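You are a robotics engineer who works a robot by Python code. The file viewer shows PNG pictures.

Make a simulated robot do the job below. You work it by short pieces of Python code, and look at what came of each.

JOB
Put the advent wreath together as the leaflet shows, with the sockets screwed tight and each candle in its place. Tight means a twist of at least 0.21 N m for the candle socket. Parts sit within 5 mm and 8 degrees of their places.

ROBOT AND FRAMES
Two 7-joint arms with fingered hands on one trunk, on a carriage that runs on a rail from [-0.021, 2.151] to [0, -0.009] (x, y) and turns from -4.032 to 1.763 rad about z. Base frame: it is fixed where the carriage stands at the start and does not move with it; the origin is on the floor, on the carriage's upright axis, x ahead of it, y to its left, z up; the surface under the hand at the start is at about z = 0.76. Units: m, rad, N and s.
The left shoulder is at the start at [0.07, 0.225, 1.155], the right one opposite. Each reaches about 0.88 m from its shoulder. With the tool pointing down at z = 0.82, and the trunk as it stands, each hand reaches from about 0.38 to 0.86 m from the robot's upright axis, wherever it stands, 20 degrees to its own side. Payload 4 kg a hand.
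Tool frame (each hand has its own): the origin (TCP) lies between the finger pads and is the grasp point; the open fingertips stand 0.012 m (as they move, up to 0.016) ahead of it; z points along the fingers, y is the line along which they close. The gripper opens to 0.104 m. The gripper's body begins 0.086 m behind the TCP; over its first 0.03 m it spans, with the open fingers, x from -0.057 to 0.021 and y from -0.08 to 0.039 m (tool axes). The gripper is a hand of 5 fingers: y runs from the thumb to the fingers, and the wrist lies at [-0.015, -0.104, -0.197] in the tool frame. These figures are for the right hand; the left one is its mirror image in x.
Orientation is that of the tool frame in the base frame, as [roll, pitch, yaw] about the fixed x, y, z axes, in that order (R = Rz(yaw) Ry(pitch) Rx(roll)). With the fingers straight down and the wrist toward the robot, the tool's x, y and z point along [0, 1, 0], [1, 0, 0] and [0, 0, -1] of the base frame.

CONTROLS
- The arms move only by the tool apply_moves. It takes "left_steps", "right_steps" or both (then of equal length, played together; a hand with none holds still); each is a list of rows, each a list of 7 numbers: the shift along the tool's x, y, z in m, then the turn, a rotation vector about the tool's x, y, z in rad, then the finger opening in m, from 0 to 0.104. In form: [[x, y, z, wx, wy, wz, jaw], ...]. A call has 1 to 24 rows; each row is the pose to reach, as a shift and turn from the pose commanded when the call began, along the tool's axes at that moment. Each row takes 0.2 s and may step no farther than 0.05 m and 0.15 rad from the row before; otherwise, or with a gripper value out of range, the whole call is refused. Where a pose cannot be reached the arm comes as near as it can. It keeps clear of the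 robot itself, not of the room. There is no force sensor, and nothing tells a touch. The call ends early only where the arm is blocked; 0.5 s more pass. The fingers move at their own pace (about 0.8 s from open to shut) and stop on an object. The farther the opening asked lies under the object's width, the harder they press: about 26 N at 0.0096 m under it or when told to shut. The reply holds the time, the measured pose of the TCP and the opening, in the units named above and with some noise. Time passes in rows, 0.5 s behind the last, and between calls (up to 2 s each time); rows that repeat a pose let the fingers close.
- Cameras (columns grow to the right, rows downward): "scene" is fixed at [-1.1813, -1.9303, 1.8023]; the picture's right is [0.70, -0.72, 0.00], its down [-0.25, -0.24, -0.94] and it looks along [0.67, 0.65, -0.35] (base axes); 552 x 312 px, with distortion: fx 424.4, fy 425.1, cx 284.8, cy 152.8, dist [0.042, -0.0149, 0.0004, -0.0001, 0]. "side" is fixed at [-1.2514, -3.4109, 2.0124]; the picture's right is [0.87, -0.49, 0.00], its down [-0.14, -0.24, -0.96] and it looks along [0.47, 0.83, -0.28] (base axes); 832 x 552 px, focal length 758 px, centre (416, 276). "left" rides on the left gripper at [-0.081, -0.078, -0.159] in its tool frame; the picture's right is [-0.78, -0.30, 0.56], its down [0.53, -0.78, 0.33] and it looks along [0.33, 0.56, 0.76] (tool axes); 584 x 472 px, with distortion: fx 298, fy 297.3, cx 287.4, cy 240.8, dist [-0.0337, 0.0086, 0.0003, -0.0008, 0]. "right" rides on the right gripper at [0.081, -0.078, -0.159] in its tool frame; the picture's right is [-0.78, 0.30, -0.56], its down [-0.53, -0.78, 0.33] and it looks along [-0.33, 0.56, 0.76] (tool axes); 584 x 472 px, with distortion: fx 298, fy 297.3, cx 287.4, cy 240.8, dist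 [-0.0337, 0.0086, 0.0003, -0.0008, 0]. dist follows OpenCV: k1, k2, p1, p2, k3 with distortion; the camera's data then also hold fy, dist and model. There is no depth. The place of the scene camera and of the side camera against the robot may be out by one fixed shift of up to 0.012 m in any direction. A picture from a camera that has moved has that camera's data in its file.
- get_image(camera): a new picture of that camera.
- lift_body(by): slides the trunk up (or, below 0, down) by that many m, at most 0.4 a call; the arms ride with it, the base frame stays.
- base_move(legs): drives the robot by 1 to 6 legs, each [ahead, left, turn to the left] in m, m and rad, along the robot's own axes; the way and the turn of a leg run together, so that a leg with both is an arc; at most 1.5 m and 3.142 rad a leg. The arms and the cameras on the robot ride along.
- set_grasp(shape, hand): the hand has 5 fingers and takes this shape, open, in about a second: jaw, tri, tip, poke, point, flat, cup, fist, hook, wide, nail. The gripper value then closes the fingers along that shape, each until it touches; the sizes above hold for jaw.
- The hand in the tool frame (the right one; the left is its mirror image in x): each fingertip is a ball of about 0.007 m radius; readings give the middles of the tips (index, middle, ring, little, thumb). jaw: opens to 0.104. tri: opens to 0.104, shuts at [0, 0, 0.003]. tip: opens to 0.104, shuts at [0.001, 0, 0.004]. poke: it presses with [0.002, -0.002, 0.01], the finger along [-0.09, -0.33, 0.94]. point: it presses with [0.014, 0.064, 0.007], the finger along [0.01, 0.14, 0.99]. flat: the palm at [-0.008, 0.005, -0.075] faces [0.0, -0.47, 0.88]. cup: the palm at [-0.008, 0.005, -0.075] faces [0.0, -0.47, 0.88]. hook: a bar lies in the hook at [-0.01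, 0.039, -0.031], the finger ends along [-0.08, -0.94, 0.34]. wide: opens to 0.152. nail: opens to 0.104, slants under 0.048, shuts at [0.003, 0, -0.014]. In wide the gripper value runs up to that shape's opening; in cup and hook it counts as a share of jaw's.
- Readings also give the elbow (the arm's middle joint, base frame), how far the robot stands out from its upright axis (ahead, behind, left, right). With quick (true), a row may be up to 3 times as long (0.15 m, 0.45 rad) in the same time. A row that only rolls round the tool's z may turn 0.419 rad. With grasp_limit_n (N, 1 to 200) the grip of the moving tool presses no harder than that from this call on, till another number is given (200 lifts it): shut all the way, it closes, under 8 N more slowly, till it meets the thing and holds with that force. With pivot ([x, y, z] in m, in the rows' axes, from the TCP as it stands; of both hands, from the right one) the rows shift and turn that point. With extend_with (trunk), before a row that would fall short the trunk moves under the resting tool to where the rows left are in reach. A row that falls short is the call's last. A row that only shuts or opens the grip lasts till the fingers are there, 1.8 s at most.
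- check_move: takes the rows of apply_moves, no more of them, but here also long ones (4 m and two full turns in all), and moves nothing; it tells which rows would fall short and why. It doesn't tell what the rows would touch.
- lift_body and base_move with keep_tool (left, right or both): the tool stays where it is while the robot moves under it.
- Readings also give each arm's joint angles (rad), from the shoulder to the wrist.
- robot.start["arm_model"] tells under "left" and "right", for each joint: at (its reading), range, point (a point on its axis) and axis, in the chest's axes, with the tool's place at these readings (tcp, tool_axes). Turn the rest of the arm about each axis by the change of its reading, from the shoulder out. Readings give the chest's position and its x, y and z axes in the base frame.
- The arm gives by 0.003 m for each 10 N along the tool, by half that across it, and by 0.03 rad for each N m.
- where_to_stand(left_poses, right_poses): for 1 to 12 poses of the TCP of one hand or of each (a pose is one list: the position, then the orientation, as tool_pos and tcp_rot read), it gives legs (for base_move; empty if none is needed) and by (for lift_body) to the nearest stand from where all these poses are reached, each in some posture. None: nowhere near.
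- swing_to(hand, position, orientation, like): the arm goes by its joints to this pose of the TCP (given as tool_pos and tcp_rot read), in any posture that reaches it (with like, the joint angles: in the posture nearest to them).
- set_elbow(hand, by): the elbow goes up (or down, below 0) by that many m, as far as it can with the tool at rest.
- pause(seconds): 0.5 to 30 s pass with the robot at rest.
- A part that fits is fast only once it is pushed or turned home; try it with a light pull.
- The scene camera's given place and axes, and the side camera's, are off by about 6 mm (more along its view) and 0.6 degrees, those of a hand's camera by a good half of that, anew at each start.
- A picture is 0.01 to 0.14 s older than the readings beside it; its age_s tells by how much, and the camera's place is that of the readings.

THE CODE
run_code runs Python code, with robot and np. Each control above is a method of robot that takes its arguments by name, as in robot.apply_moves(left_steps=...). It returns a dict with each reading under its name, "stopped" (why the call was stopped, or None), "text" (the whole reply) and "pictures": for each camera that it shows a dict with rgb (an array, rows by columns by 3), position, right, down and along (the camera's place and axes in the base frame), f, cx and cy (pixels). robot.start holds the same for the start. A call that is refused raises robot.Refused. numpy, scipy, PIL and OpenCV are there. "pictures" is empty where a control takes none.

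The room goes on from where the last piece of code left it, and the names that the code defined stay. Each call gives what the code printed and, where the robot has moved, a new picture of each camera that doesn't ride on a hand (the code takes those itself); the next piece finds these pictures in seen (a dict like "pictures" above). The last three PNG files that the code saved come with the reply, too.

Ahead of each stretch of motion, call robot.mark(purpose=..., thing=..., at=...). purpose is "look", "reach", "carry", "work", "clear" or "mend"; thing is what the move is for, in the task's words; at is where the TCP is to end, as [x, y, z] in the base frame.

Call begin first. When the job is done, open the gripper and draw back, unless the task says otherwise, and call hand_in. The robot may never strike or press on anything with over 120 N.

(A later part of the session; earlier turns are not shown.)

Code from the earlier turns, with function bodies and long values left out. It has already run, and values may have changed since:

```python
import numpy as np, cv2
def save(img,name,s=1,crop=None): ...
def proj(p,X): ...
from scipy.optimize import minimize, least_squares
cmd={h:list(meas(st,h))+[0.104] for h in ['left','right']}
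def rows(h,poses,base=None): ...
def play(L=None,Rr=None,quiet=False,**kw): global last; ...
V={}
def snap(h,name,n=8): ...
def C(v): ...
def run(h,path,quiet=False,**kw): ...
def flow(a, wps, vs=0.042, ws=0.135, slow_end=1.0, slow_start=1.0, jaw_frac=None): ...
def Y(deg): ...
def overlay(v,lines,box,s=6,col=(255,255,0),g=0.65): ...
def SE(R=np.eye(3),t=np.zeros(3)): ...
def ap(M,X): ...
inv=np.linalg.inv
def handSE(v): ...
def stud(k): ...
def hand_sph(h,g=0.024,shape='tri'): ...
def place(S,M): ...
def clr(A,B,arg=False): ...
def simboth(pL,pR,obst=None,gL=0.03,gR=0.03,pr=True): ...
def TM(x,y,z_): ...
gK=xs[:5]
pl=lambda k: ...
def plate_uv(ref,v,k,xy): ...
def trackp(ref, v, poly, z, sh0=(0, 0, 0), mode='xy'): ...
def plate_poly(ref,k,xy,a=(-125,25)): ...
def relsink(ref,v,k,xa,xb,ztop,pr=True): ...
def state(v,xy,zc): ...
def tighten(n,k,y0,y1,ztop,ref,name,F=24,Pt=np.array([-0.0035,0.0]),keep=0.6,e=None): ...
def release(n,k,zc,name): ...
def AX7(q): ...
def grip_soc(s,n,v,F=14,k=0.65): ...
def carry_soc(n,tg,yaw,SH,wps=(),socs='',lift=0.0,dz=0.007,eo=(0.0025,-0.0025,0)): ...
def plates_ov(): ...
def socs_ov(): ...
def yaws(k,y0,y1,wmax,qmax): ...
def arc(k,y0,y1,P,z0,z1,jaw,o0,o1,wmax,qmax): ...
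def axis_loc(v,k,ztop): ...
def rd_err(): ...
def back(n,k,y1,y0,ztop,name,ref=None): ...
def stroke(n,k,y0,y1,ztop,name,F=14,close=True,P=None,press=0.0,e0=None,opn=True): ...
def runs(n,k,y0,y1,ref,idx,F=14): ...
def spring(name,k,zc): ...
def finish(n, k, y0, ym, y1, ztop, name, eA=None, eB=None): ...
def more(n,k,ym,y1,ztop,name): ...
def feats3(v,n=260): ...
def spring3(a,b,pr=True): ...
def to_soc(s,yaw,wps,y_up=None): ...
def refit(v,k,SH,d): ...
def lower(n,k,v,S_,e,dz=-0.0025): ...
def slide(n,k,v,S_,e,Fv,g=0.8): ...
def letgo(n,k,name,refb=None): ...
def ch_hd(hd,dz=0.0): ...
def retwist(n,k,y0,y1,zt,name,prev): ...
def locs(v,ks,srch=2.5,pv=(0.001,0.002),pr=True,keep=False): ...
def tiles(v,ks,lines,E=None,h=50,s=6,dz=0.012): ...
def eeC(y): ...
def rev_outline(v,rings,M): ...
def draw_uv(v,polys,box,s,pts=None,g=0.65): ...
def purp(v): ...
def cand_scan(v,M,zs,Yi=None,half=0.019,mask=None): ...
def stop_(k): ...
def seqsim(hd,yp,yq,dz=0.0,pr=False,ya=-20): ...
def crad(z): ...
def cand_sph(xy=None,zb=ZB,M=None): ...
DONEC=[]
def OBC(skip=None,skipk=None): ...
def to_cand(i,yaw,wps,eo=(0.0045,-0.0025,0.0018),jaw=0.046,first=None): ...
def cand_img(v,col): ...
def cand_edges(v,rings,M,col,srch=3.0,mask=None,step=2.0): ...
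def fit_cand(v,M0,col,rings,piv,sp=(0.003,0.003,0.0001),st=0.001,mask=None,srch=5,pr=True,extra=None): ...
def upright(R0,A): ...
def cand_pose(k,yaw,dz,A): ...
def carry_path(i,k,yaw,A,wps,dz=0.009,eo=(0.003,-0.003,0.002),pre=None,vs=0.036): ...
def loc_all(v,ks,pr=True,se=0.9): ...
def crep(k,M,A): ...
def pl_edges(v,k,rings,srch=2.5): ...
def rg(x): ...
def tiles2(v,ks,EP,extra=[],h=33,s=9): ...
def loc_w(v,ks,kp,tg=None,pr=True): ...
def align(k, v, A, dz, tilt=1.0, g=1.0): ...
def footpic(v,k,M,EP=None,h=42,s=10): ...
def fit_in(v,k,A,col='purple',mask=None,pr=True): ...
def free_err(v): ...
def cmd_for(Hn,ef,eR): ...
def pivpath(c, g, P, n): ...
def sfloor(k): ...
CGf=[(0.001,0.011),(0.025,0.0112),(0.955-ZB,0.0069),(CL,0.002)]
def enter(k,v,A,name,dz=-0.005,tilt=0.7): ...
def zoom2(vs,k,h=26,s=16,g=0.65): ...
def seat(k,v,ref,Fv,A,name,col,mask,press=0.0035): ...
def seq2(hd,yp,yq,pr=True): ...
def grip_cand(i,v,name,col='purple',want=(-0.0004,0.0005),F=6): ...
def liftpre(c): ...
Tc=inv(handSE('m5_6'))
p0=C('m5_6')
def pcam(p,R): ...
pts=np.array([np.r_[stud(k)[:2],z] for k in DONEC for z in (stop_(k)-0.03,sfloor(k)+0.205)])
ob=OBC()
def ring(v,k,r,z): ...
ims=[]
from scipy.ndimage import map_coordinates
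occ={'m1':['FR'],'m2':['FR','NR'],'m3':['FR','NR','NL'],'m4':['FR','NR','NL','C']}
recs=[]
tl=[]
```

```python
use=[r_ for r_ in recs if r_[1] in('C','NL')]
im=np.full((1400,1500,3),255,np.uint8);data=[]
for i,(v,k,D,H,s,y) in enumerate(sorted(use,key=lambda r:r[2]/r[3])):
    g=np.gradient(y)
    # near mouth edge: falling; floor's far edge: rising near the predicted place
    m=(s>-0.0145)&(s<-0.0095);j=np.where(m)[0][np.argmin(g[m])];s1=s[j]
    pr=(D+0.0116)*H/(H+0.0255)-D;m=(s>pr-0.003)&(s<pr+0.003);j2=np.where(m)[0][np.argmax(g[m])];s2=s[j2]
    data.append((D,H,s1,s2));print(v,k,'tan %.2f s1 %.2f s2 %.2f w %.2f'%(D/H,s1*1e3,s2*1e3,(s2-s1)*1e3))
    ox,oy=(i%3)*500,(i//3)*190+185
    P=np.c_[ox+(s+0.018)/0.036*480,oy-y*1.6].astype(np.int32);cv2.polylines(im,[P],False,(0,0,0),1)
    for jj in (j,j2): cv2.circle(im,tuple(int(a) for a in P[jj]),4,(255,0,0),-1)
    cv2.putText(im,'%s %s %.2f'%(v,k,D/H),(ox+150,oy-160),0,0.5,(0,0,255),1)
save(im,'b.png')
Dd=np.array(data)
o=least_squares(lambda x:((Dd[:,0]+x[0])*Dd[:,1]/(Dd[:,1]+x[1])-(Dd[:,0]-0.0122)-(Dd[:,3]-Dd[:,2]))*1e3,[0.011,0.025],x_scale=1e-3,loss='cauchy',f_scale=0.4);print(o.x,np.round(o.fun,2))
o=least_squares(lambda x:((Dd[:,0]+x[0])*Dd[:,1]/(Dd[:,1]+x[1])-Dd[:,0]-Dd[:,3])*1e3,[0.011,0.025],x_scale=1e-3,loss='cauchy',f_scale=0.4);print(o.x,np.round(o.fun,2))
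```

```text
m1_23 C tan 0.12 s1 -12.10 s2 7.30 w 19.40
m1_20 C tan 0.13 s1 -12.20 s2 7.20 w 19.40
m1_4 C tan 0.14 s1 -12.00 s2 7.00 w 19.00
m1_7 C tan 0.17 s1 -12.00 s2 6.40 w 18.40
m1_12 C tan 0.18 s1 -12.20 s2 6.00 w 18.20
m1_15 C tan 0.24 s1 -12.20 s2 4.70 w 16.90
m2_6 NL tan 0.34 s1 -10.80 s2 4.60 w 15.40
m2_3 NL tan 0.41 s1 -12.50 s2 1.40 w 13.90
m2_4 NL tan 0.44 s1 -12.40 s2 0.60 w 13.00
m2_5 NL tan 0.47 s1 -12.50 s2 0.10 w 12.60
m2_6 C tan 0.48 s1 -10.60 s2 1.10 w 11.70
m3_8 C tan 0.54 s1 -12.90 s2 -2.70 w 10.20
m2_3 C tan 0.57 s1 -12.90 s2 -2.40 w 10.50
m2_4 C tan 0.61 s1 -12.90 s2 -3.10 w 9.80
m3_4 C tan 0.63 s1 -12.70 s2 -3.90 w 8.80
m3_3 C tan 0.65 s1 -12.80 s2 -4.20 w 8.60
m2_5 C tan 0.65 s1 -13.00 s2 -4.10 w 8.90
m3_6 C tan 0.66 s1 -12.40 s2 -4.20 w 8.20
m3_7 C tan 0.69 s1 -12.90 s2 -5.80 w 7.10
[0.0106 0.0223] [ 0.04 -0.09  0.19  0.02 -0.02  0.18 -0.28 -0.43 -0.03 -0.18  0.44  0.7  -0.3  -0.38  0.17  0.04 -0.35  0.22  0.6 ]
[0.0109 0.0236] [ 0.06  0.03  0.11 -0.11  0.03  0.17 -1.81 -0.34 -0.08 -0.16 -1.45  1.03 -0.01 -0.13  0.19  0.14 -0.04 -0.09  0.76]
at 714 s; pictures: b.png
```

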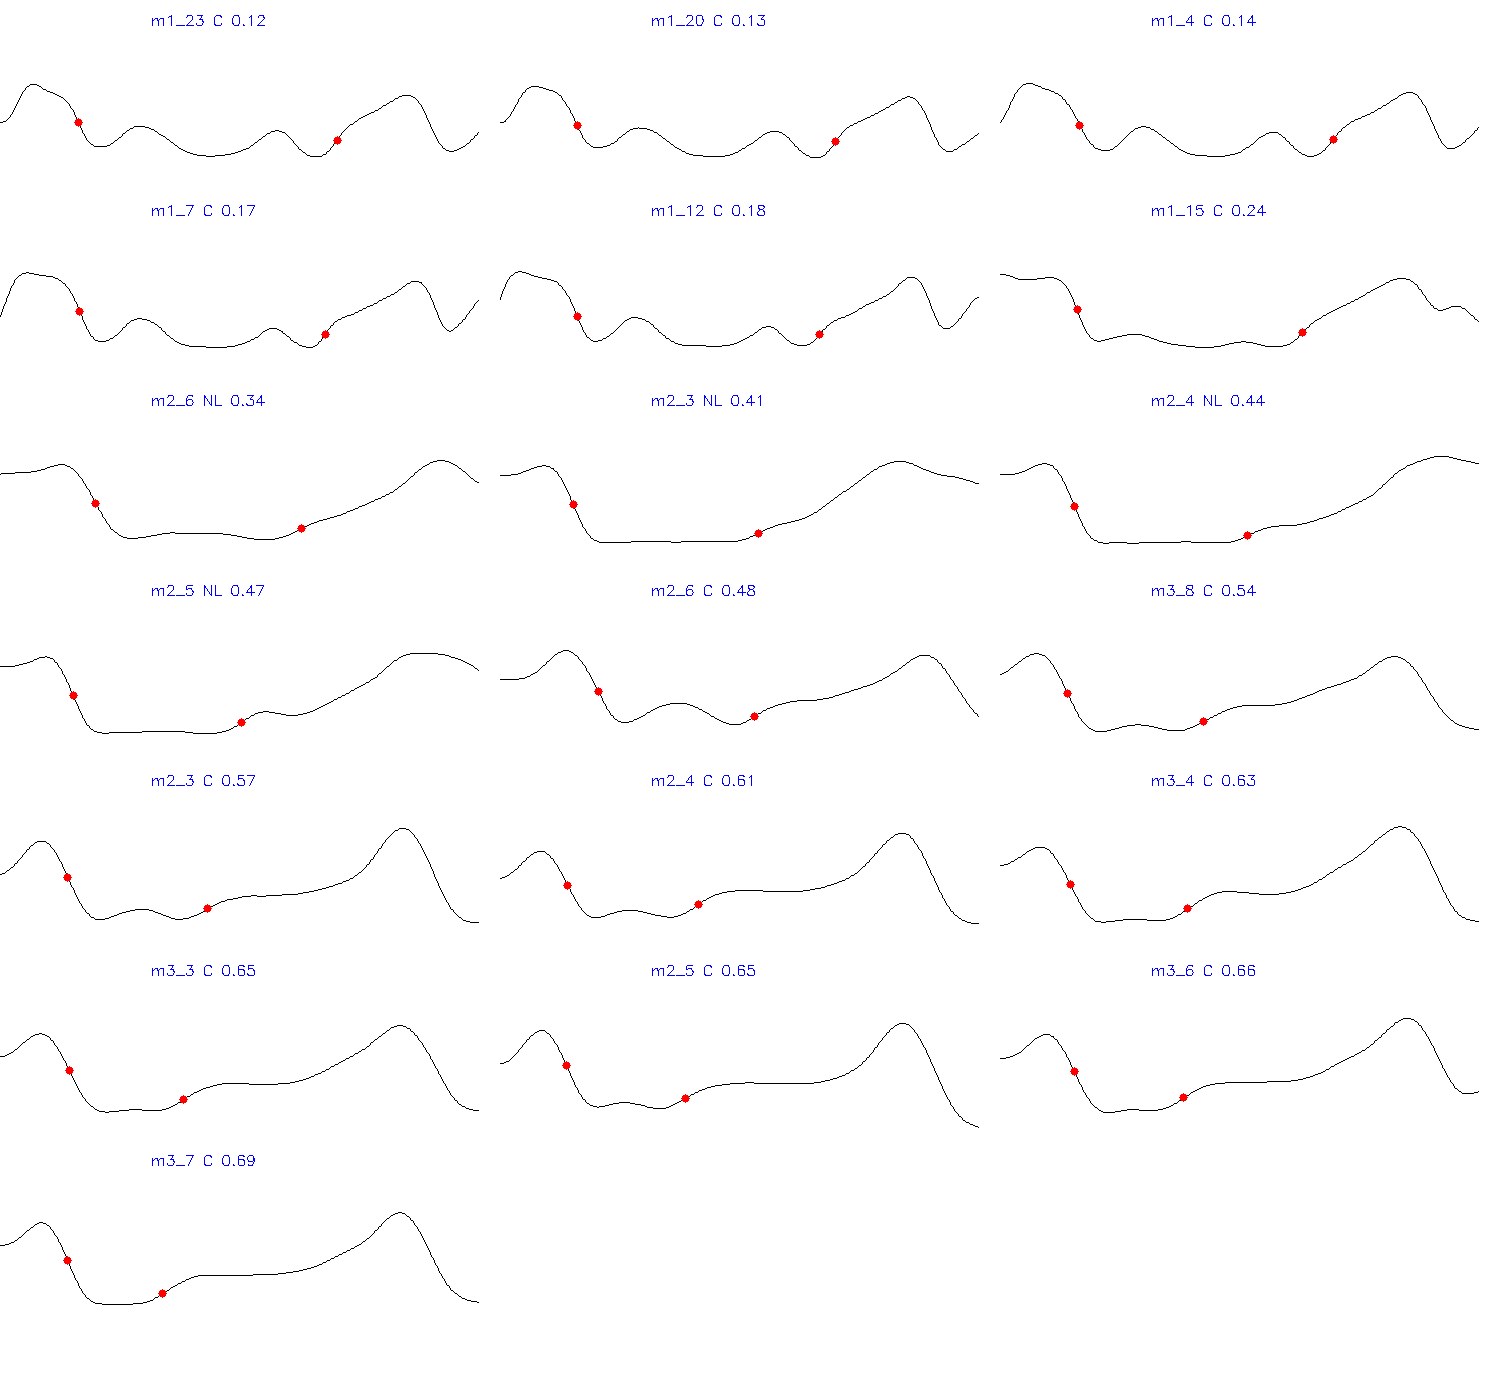

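```python
c=cmd['right']
rel=[[c[0].copy(),c[1],0.05]]
up=[[c[0]+[0,0,0.018],c[1],0.05],[c[0]+[0,0,0.052],c[1],0.05],[c[0]+[0,0.002,0.088],c[1],0.05],[c[0]+[-0.003,0.010,0.118],c[1],0.05]]
wp=[[np.array([0.56,-0.26,1.135]),Y(26),0.056],[np.array([0.47,-0.14,1.12]),Y(20),0.056]]
pR=rel+up+flow(up[-1],wp)
o=simboth(None,pR,OBC());print(np.round(o[:,2],3))
ck=robot.check_move(right_steps=rows('right',pR));assert 'every row is in reach' in ck['text'],ck['text']
assert o[5:,2].min()>0.03
robot.mark(purpose='clear',thing='last purple candle and the finished wreath',at=[0.47,-0.14,1.12])
r=play(Rr=pR[:5]);snap('right','m5_7',10)
v='m5_7';E0,EP=loc_w(v,[],['C','FL','NL','NR','FR'],'FL')
save(draw_uv(v,[rev_outline(v,CGf[1:],TM(*stud(k)[:2],sfloor(k))) for k in DONEC],(0,200,400,472),4),'b.png')
```

```text
rows 13 arm-arm 0.340 (row 2) obst L 0.235 R 0.011 (row 0) ik err [0.0001 0.0359] marg [0.5  0.12] 
 qL [-0.19  1.21 -0.2   2.01 -0.17 -0.34 -0.05] qR [ 1.09  1.44 -0.7   2.39  1.36 -1.51  0.91] elbows [-0.13  0.53  1.11] [ 0.32 -0.48  1.22]
[0.011 0.011 0.015 0.028 0.054 0.06  0.084 0.1   0.107 0.121 0.144 0.169 0.149]
right pos [ 0.6083 -0.3637  1.1135] err mm [ 2.9 -3.1  0.3] rot err [-0.005 -0.007  0.004] gap 0.049 q [1.079, 1.813, -0.983, 1.744, 1.854, -0.998, -0.236]
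m5_7 dv [-0.25  0.11 -0.57 -0.69 -1.58 -0.59] {} plates {'C': (47, 0.33), 'FL': (36, 0.3), 'NL': (57, 0.29), 'FR': (26, 1.21)}
at 717 s; pictures: scene, side, b.png
```

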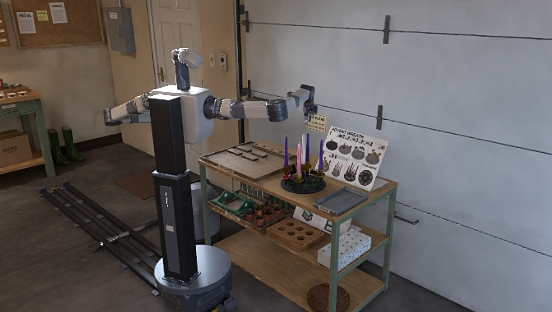

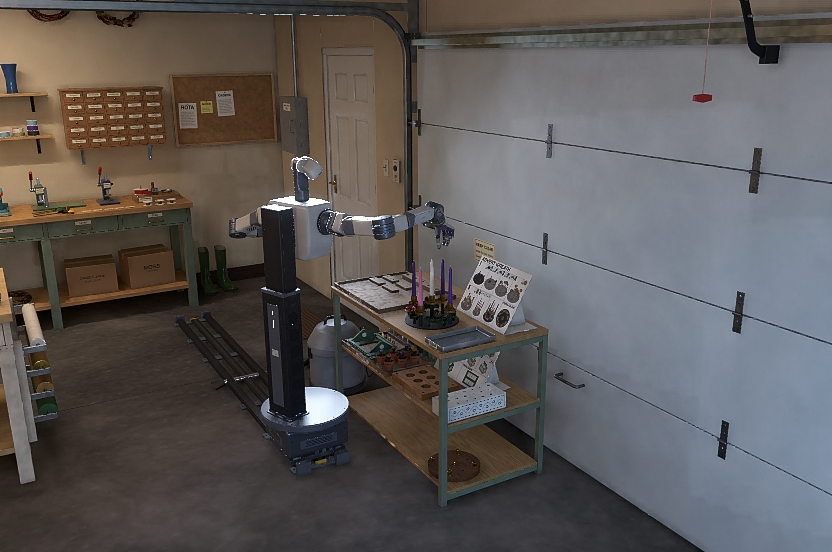

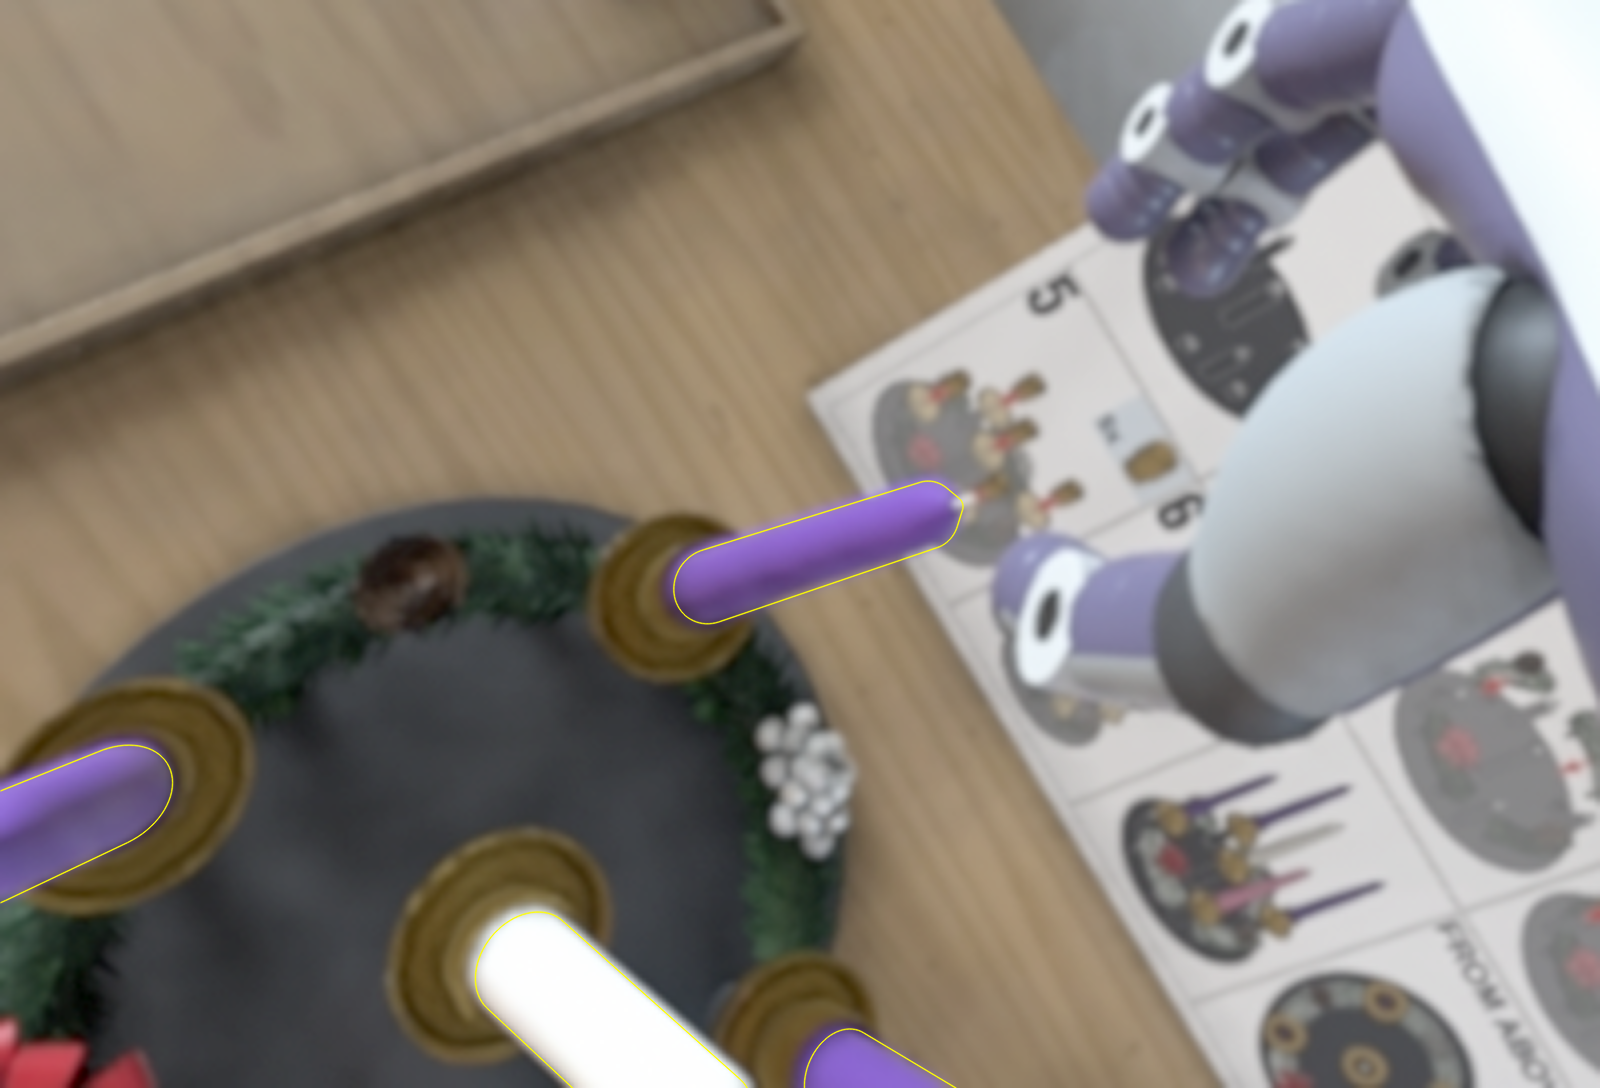

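```python
c=cmd['right']
wp=[[np.array([0.585,-0.26,1.12]),Y(31),0.056],[np.array([0.55,-0.12,1.07]),Y(32),0.056]]
pR=flow(c,wp)
o=simboth(None,pR,OBC());print(np.round(o[:,2],3))
assert o[:,2].min()>0.04 and o[:,4].max()<0.003
robot.mark(purpose='clear',thing='the finished wreath',at=[0.55,-0.12,1.07])
r=run('right',pR)
snap('right','fin_r',8);snap('left','fin_l',8)
ims=[]
for cam in ('scene','side'):
    a=np.mean([robot.get_image(camera=cam)['pictures'][cam]['rgb'].astype(np.float32) for i in range(12)],0)
    b={'scene':(262,120,352,210),'side':(378,235,488,345)}[cam]
    cr=a[b[1]:b[3],b[0]:b[2]];cr=(np.clip(cr/255,0,1)**0.7*255).astype(np.uint8);ims.append(cv2.resize(cr,(900,900),interpolation=cv2.INTER_CUBIC))
save(np.hstack(ims),'b.png')
save(np.hstack([V['fin_l']['rgb'],V['fin_r']['rgb']]).astype(np.uint8),'c.png')
```

```text
rows 8 arm-arm 0.340 (row 3) obst L 0.235 R 0.057 (row 0) ik err [0.0001 0.    ] marg [0.49 0.28] 
 qL [-0.21  1.21 -0.18  2.02 -0.17 -0.34 -0.04] qR [ 1.02  1.39 -0.87  2.24  1.22 -1.23  0.65] elbows [-0.13  0.53  1.11] [ 0.33 -0.47  1.21]
[0.057 0.074 0.103 0.116 0.131 0.154 0.137 0.127]
right pos [ 0.5512 -0.1262  1.0704] err mm [ 1.2 -6.2  0.4] rot err [-0.007 -0.002  0.004] gap 0.0548 q [1.045, 1.405, -0.906, 2.232, 1.218, -1.211, 0.637]
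at 719 s; pictures: scene, side, b.png, c.png
```

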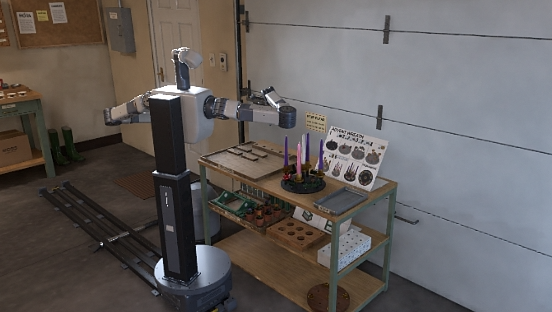

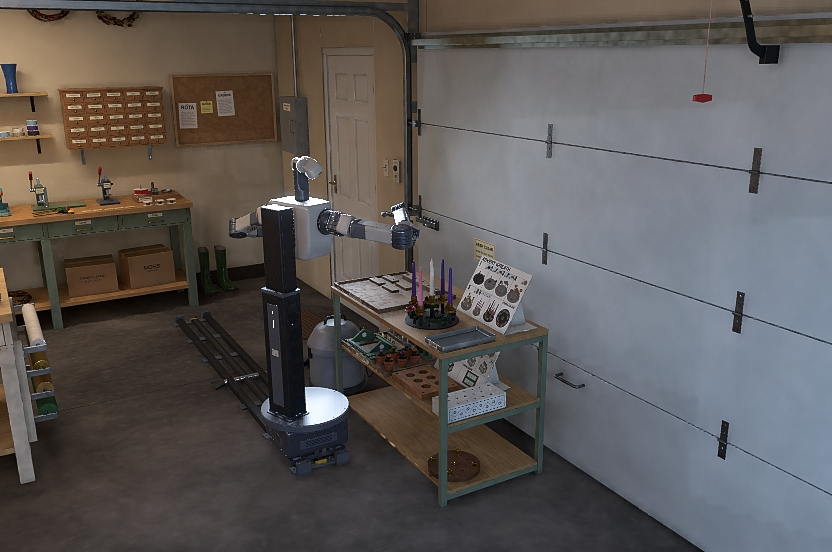

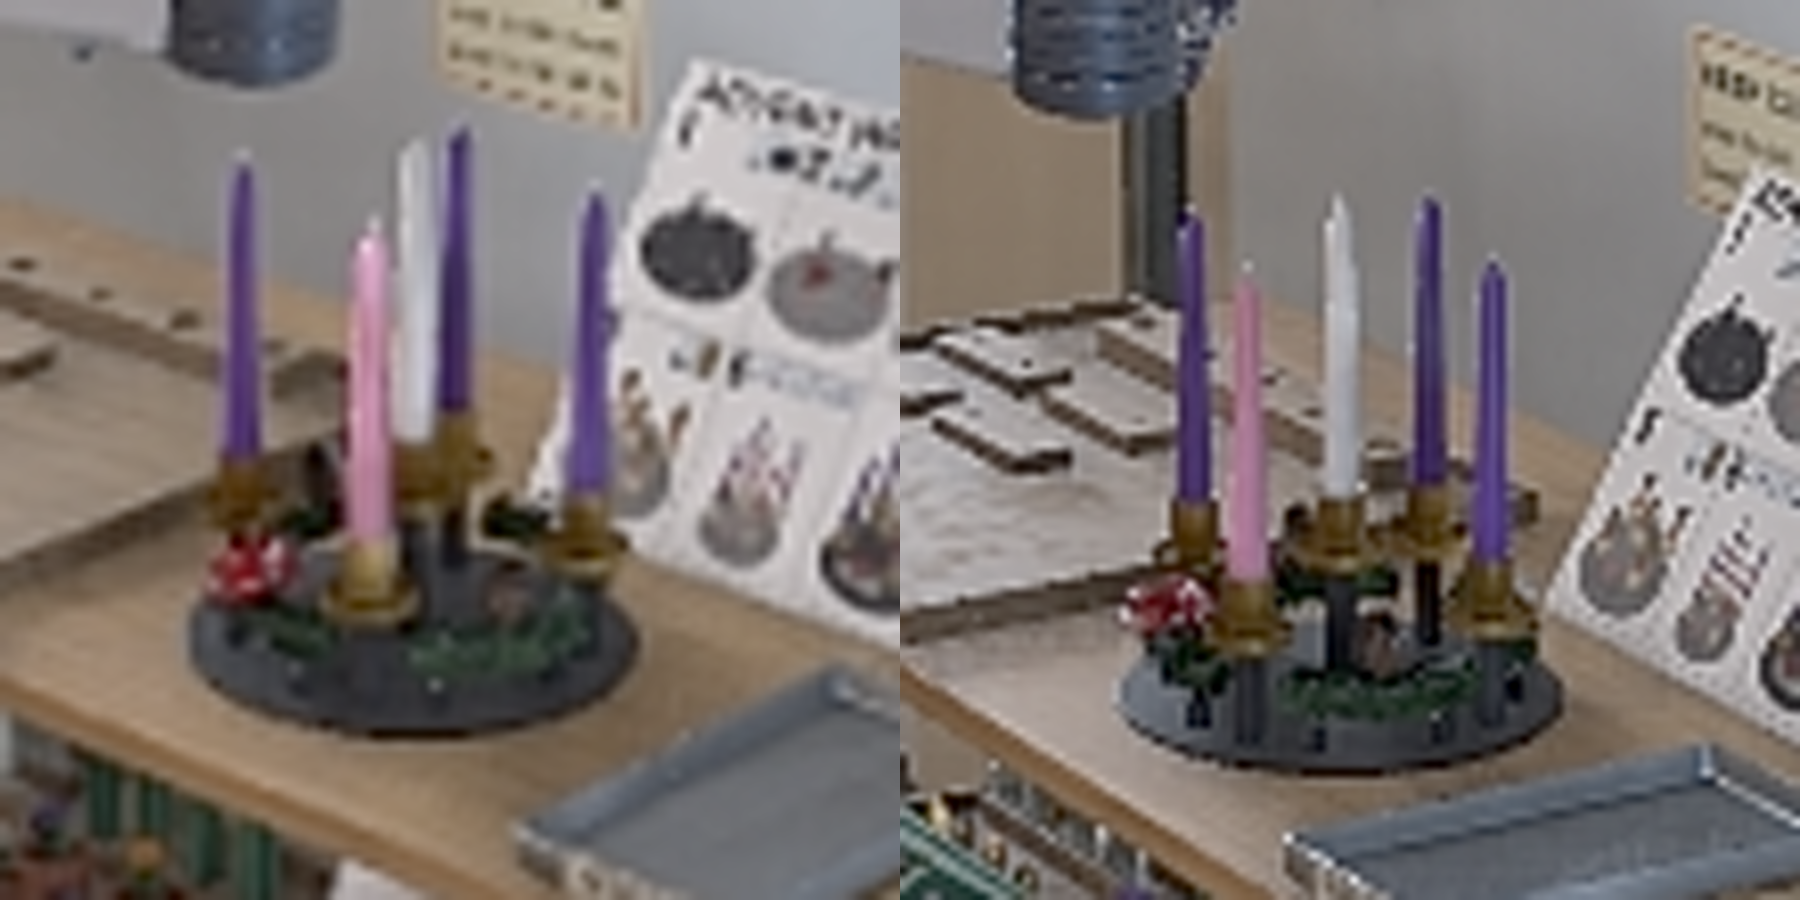

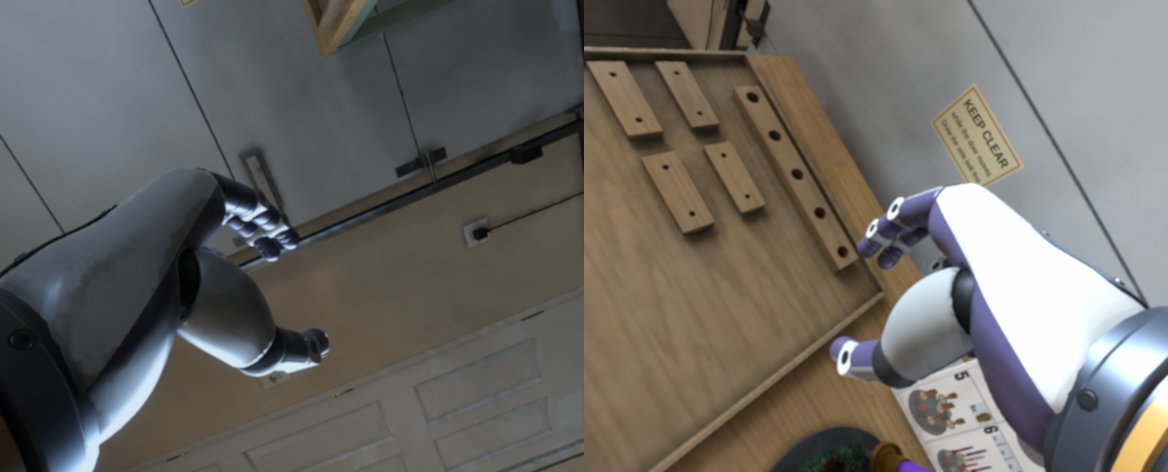

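Request:
hand_in()

```text
Handed in.
```

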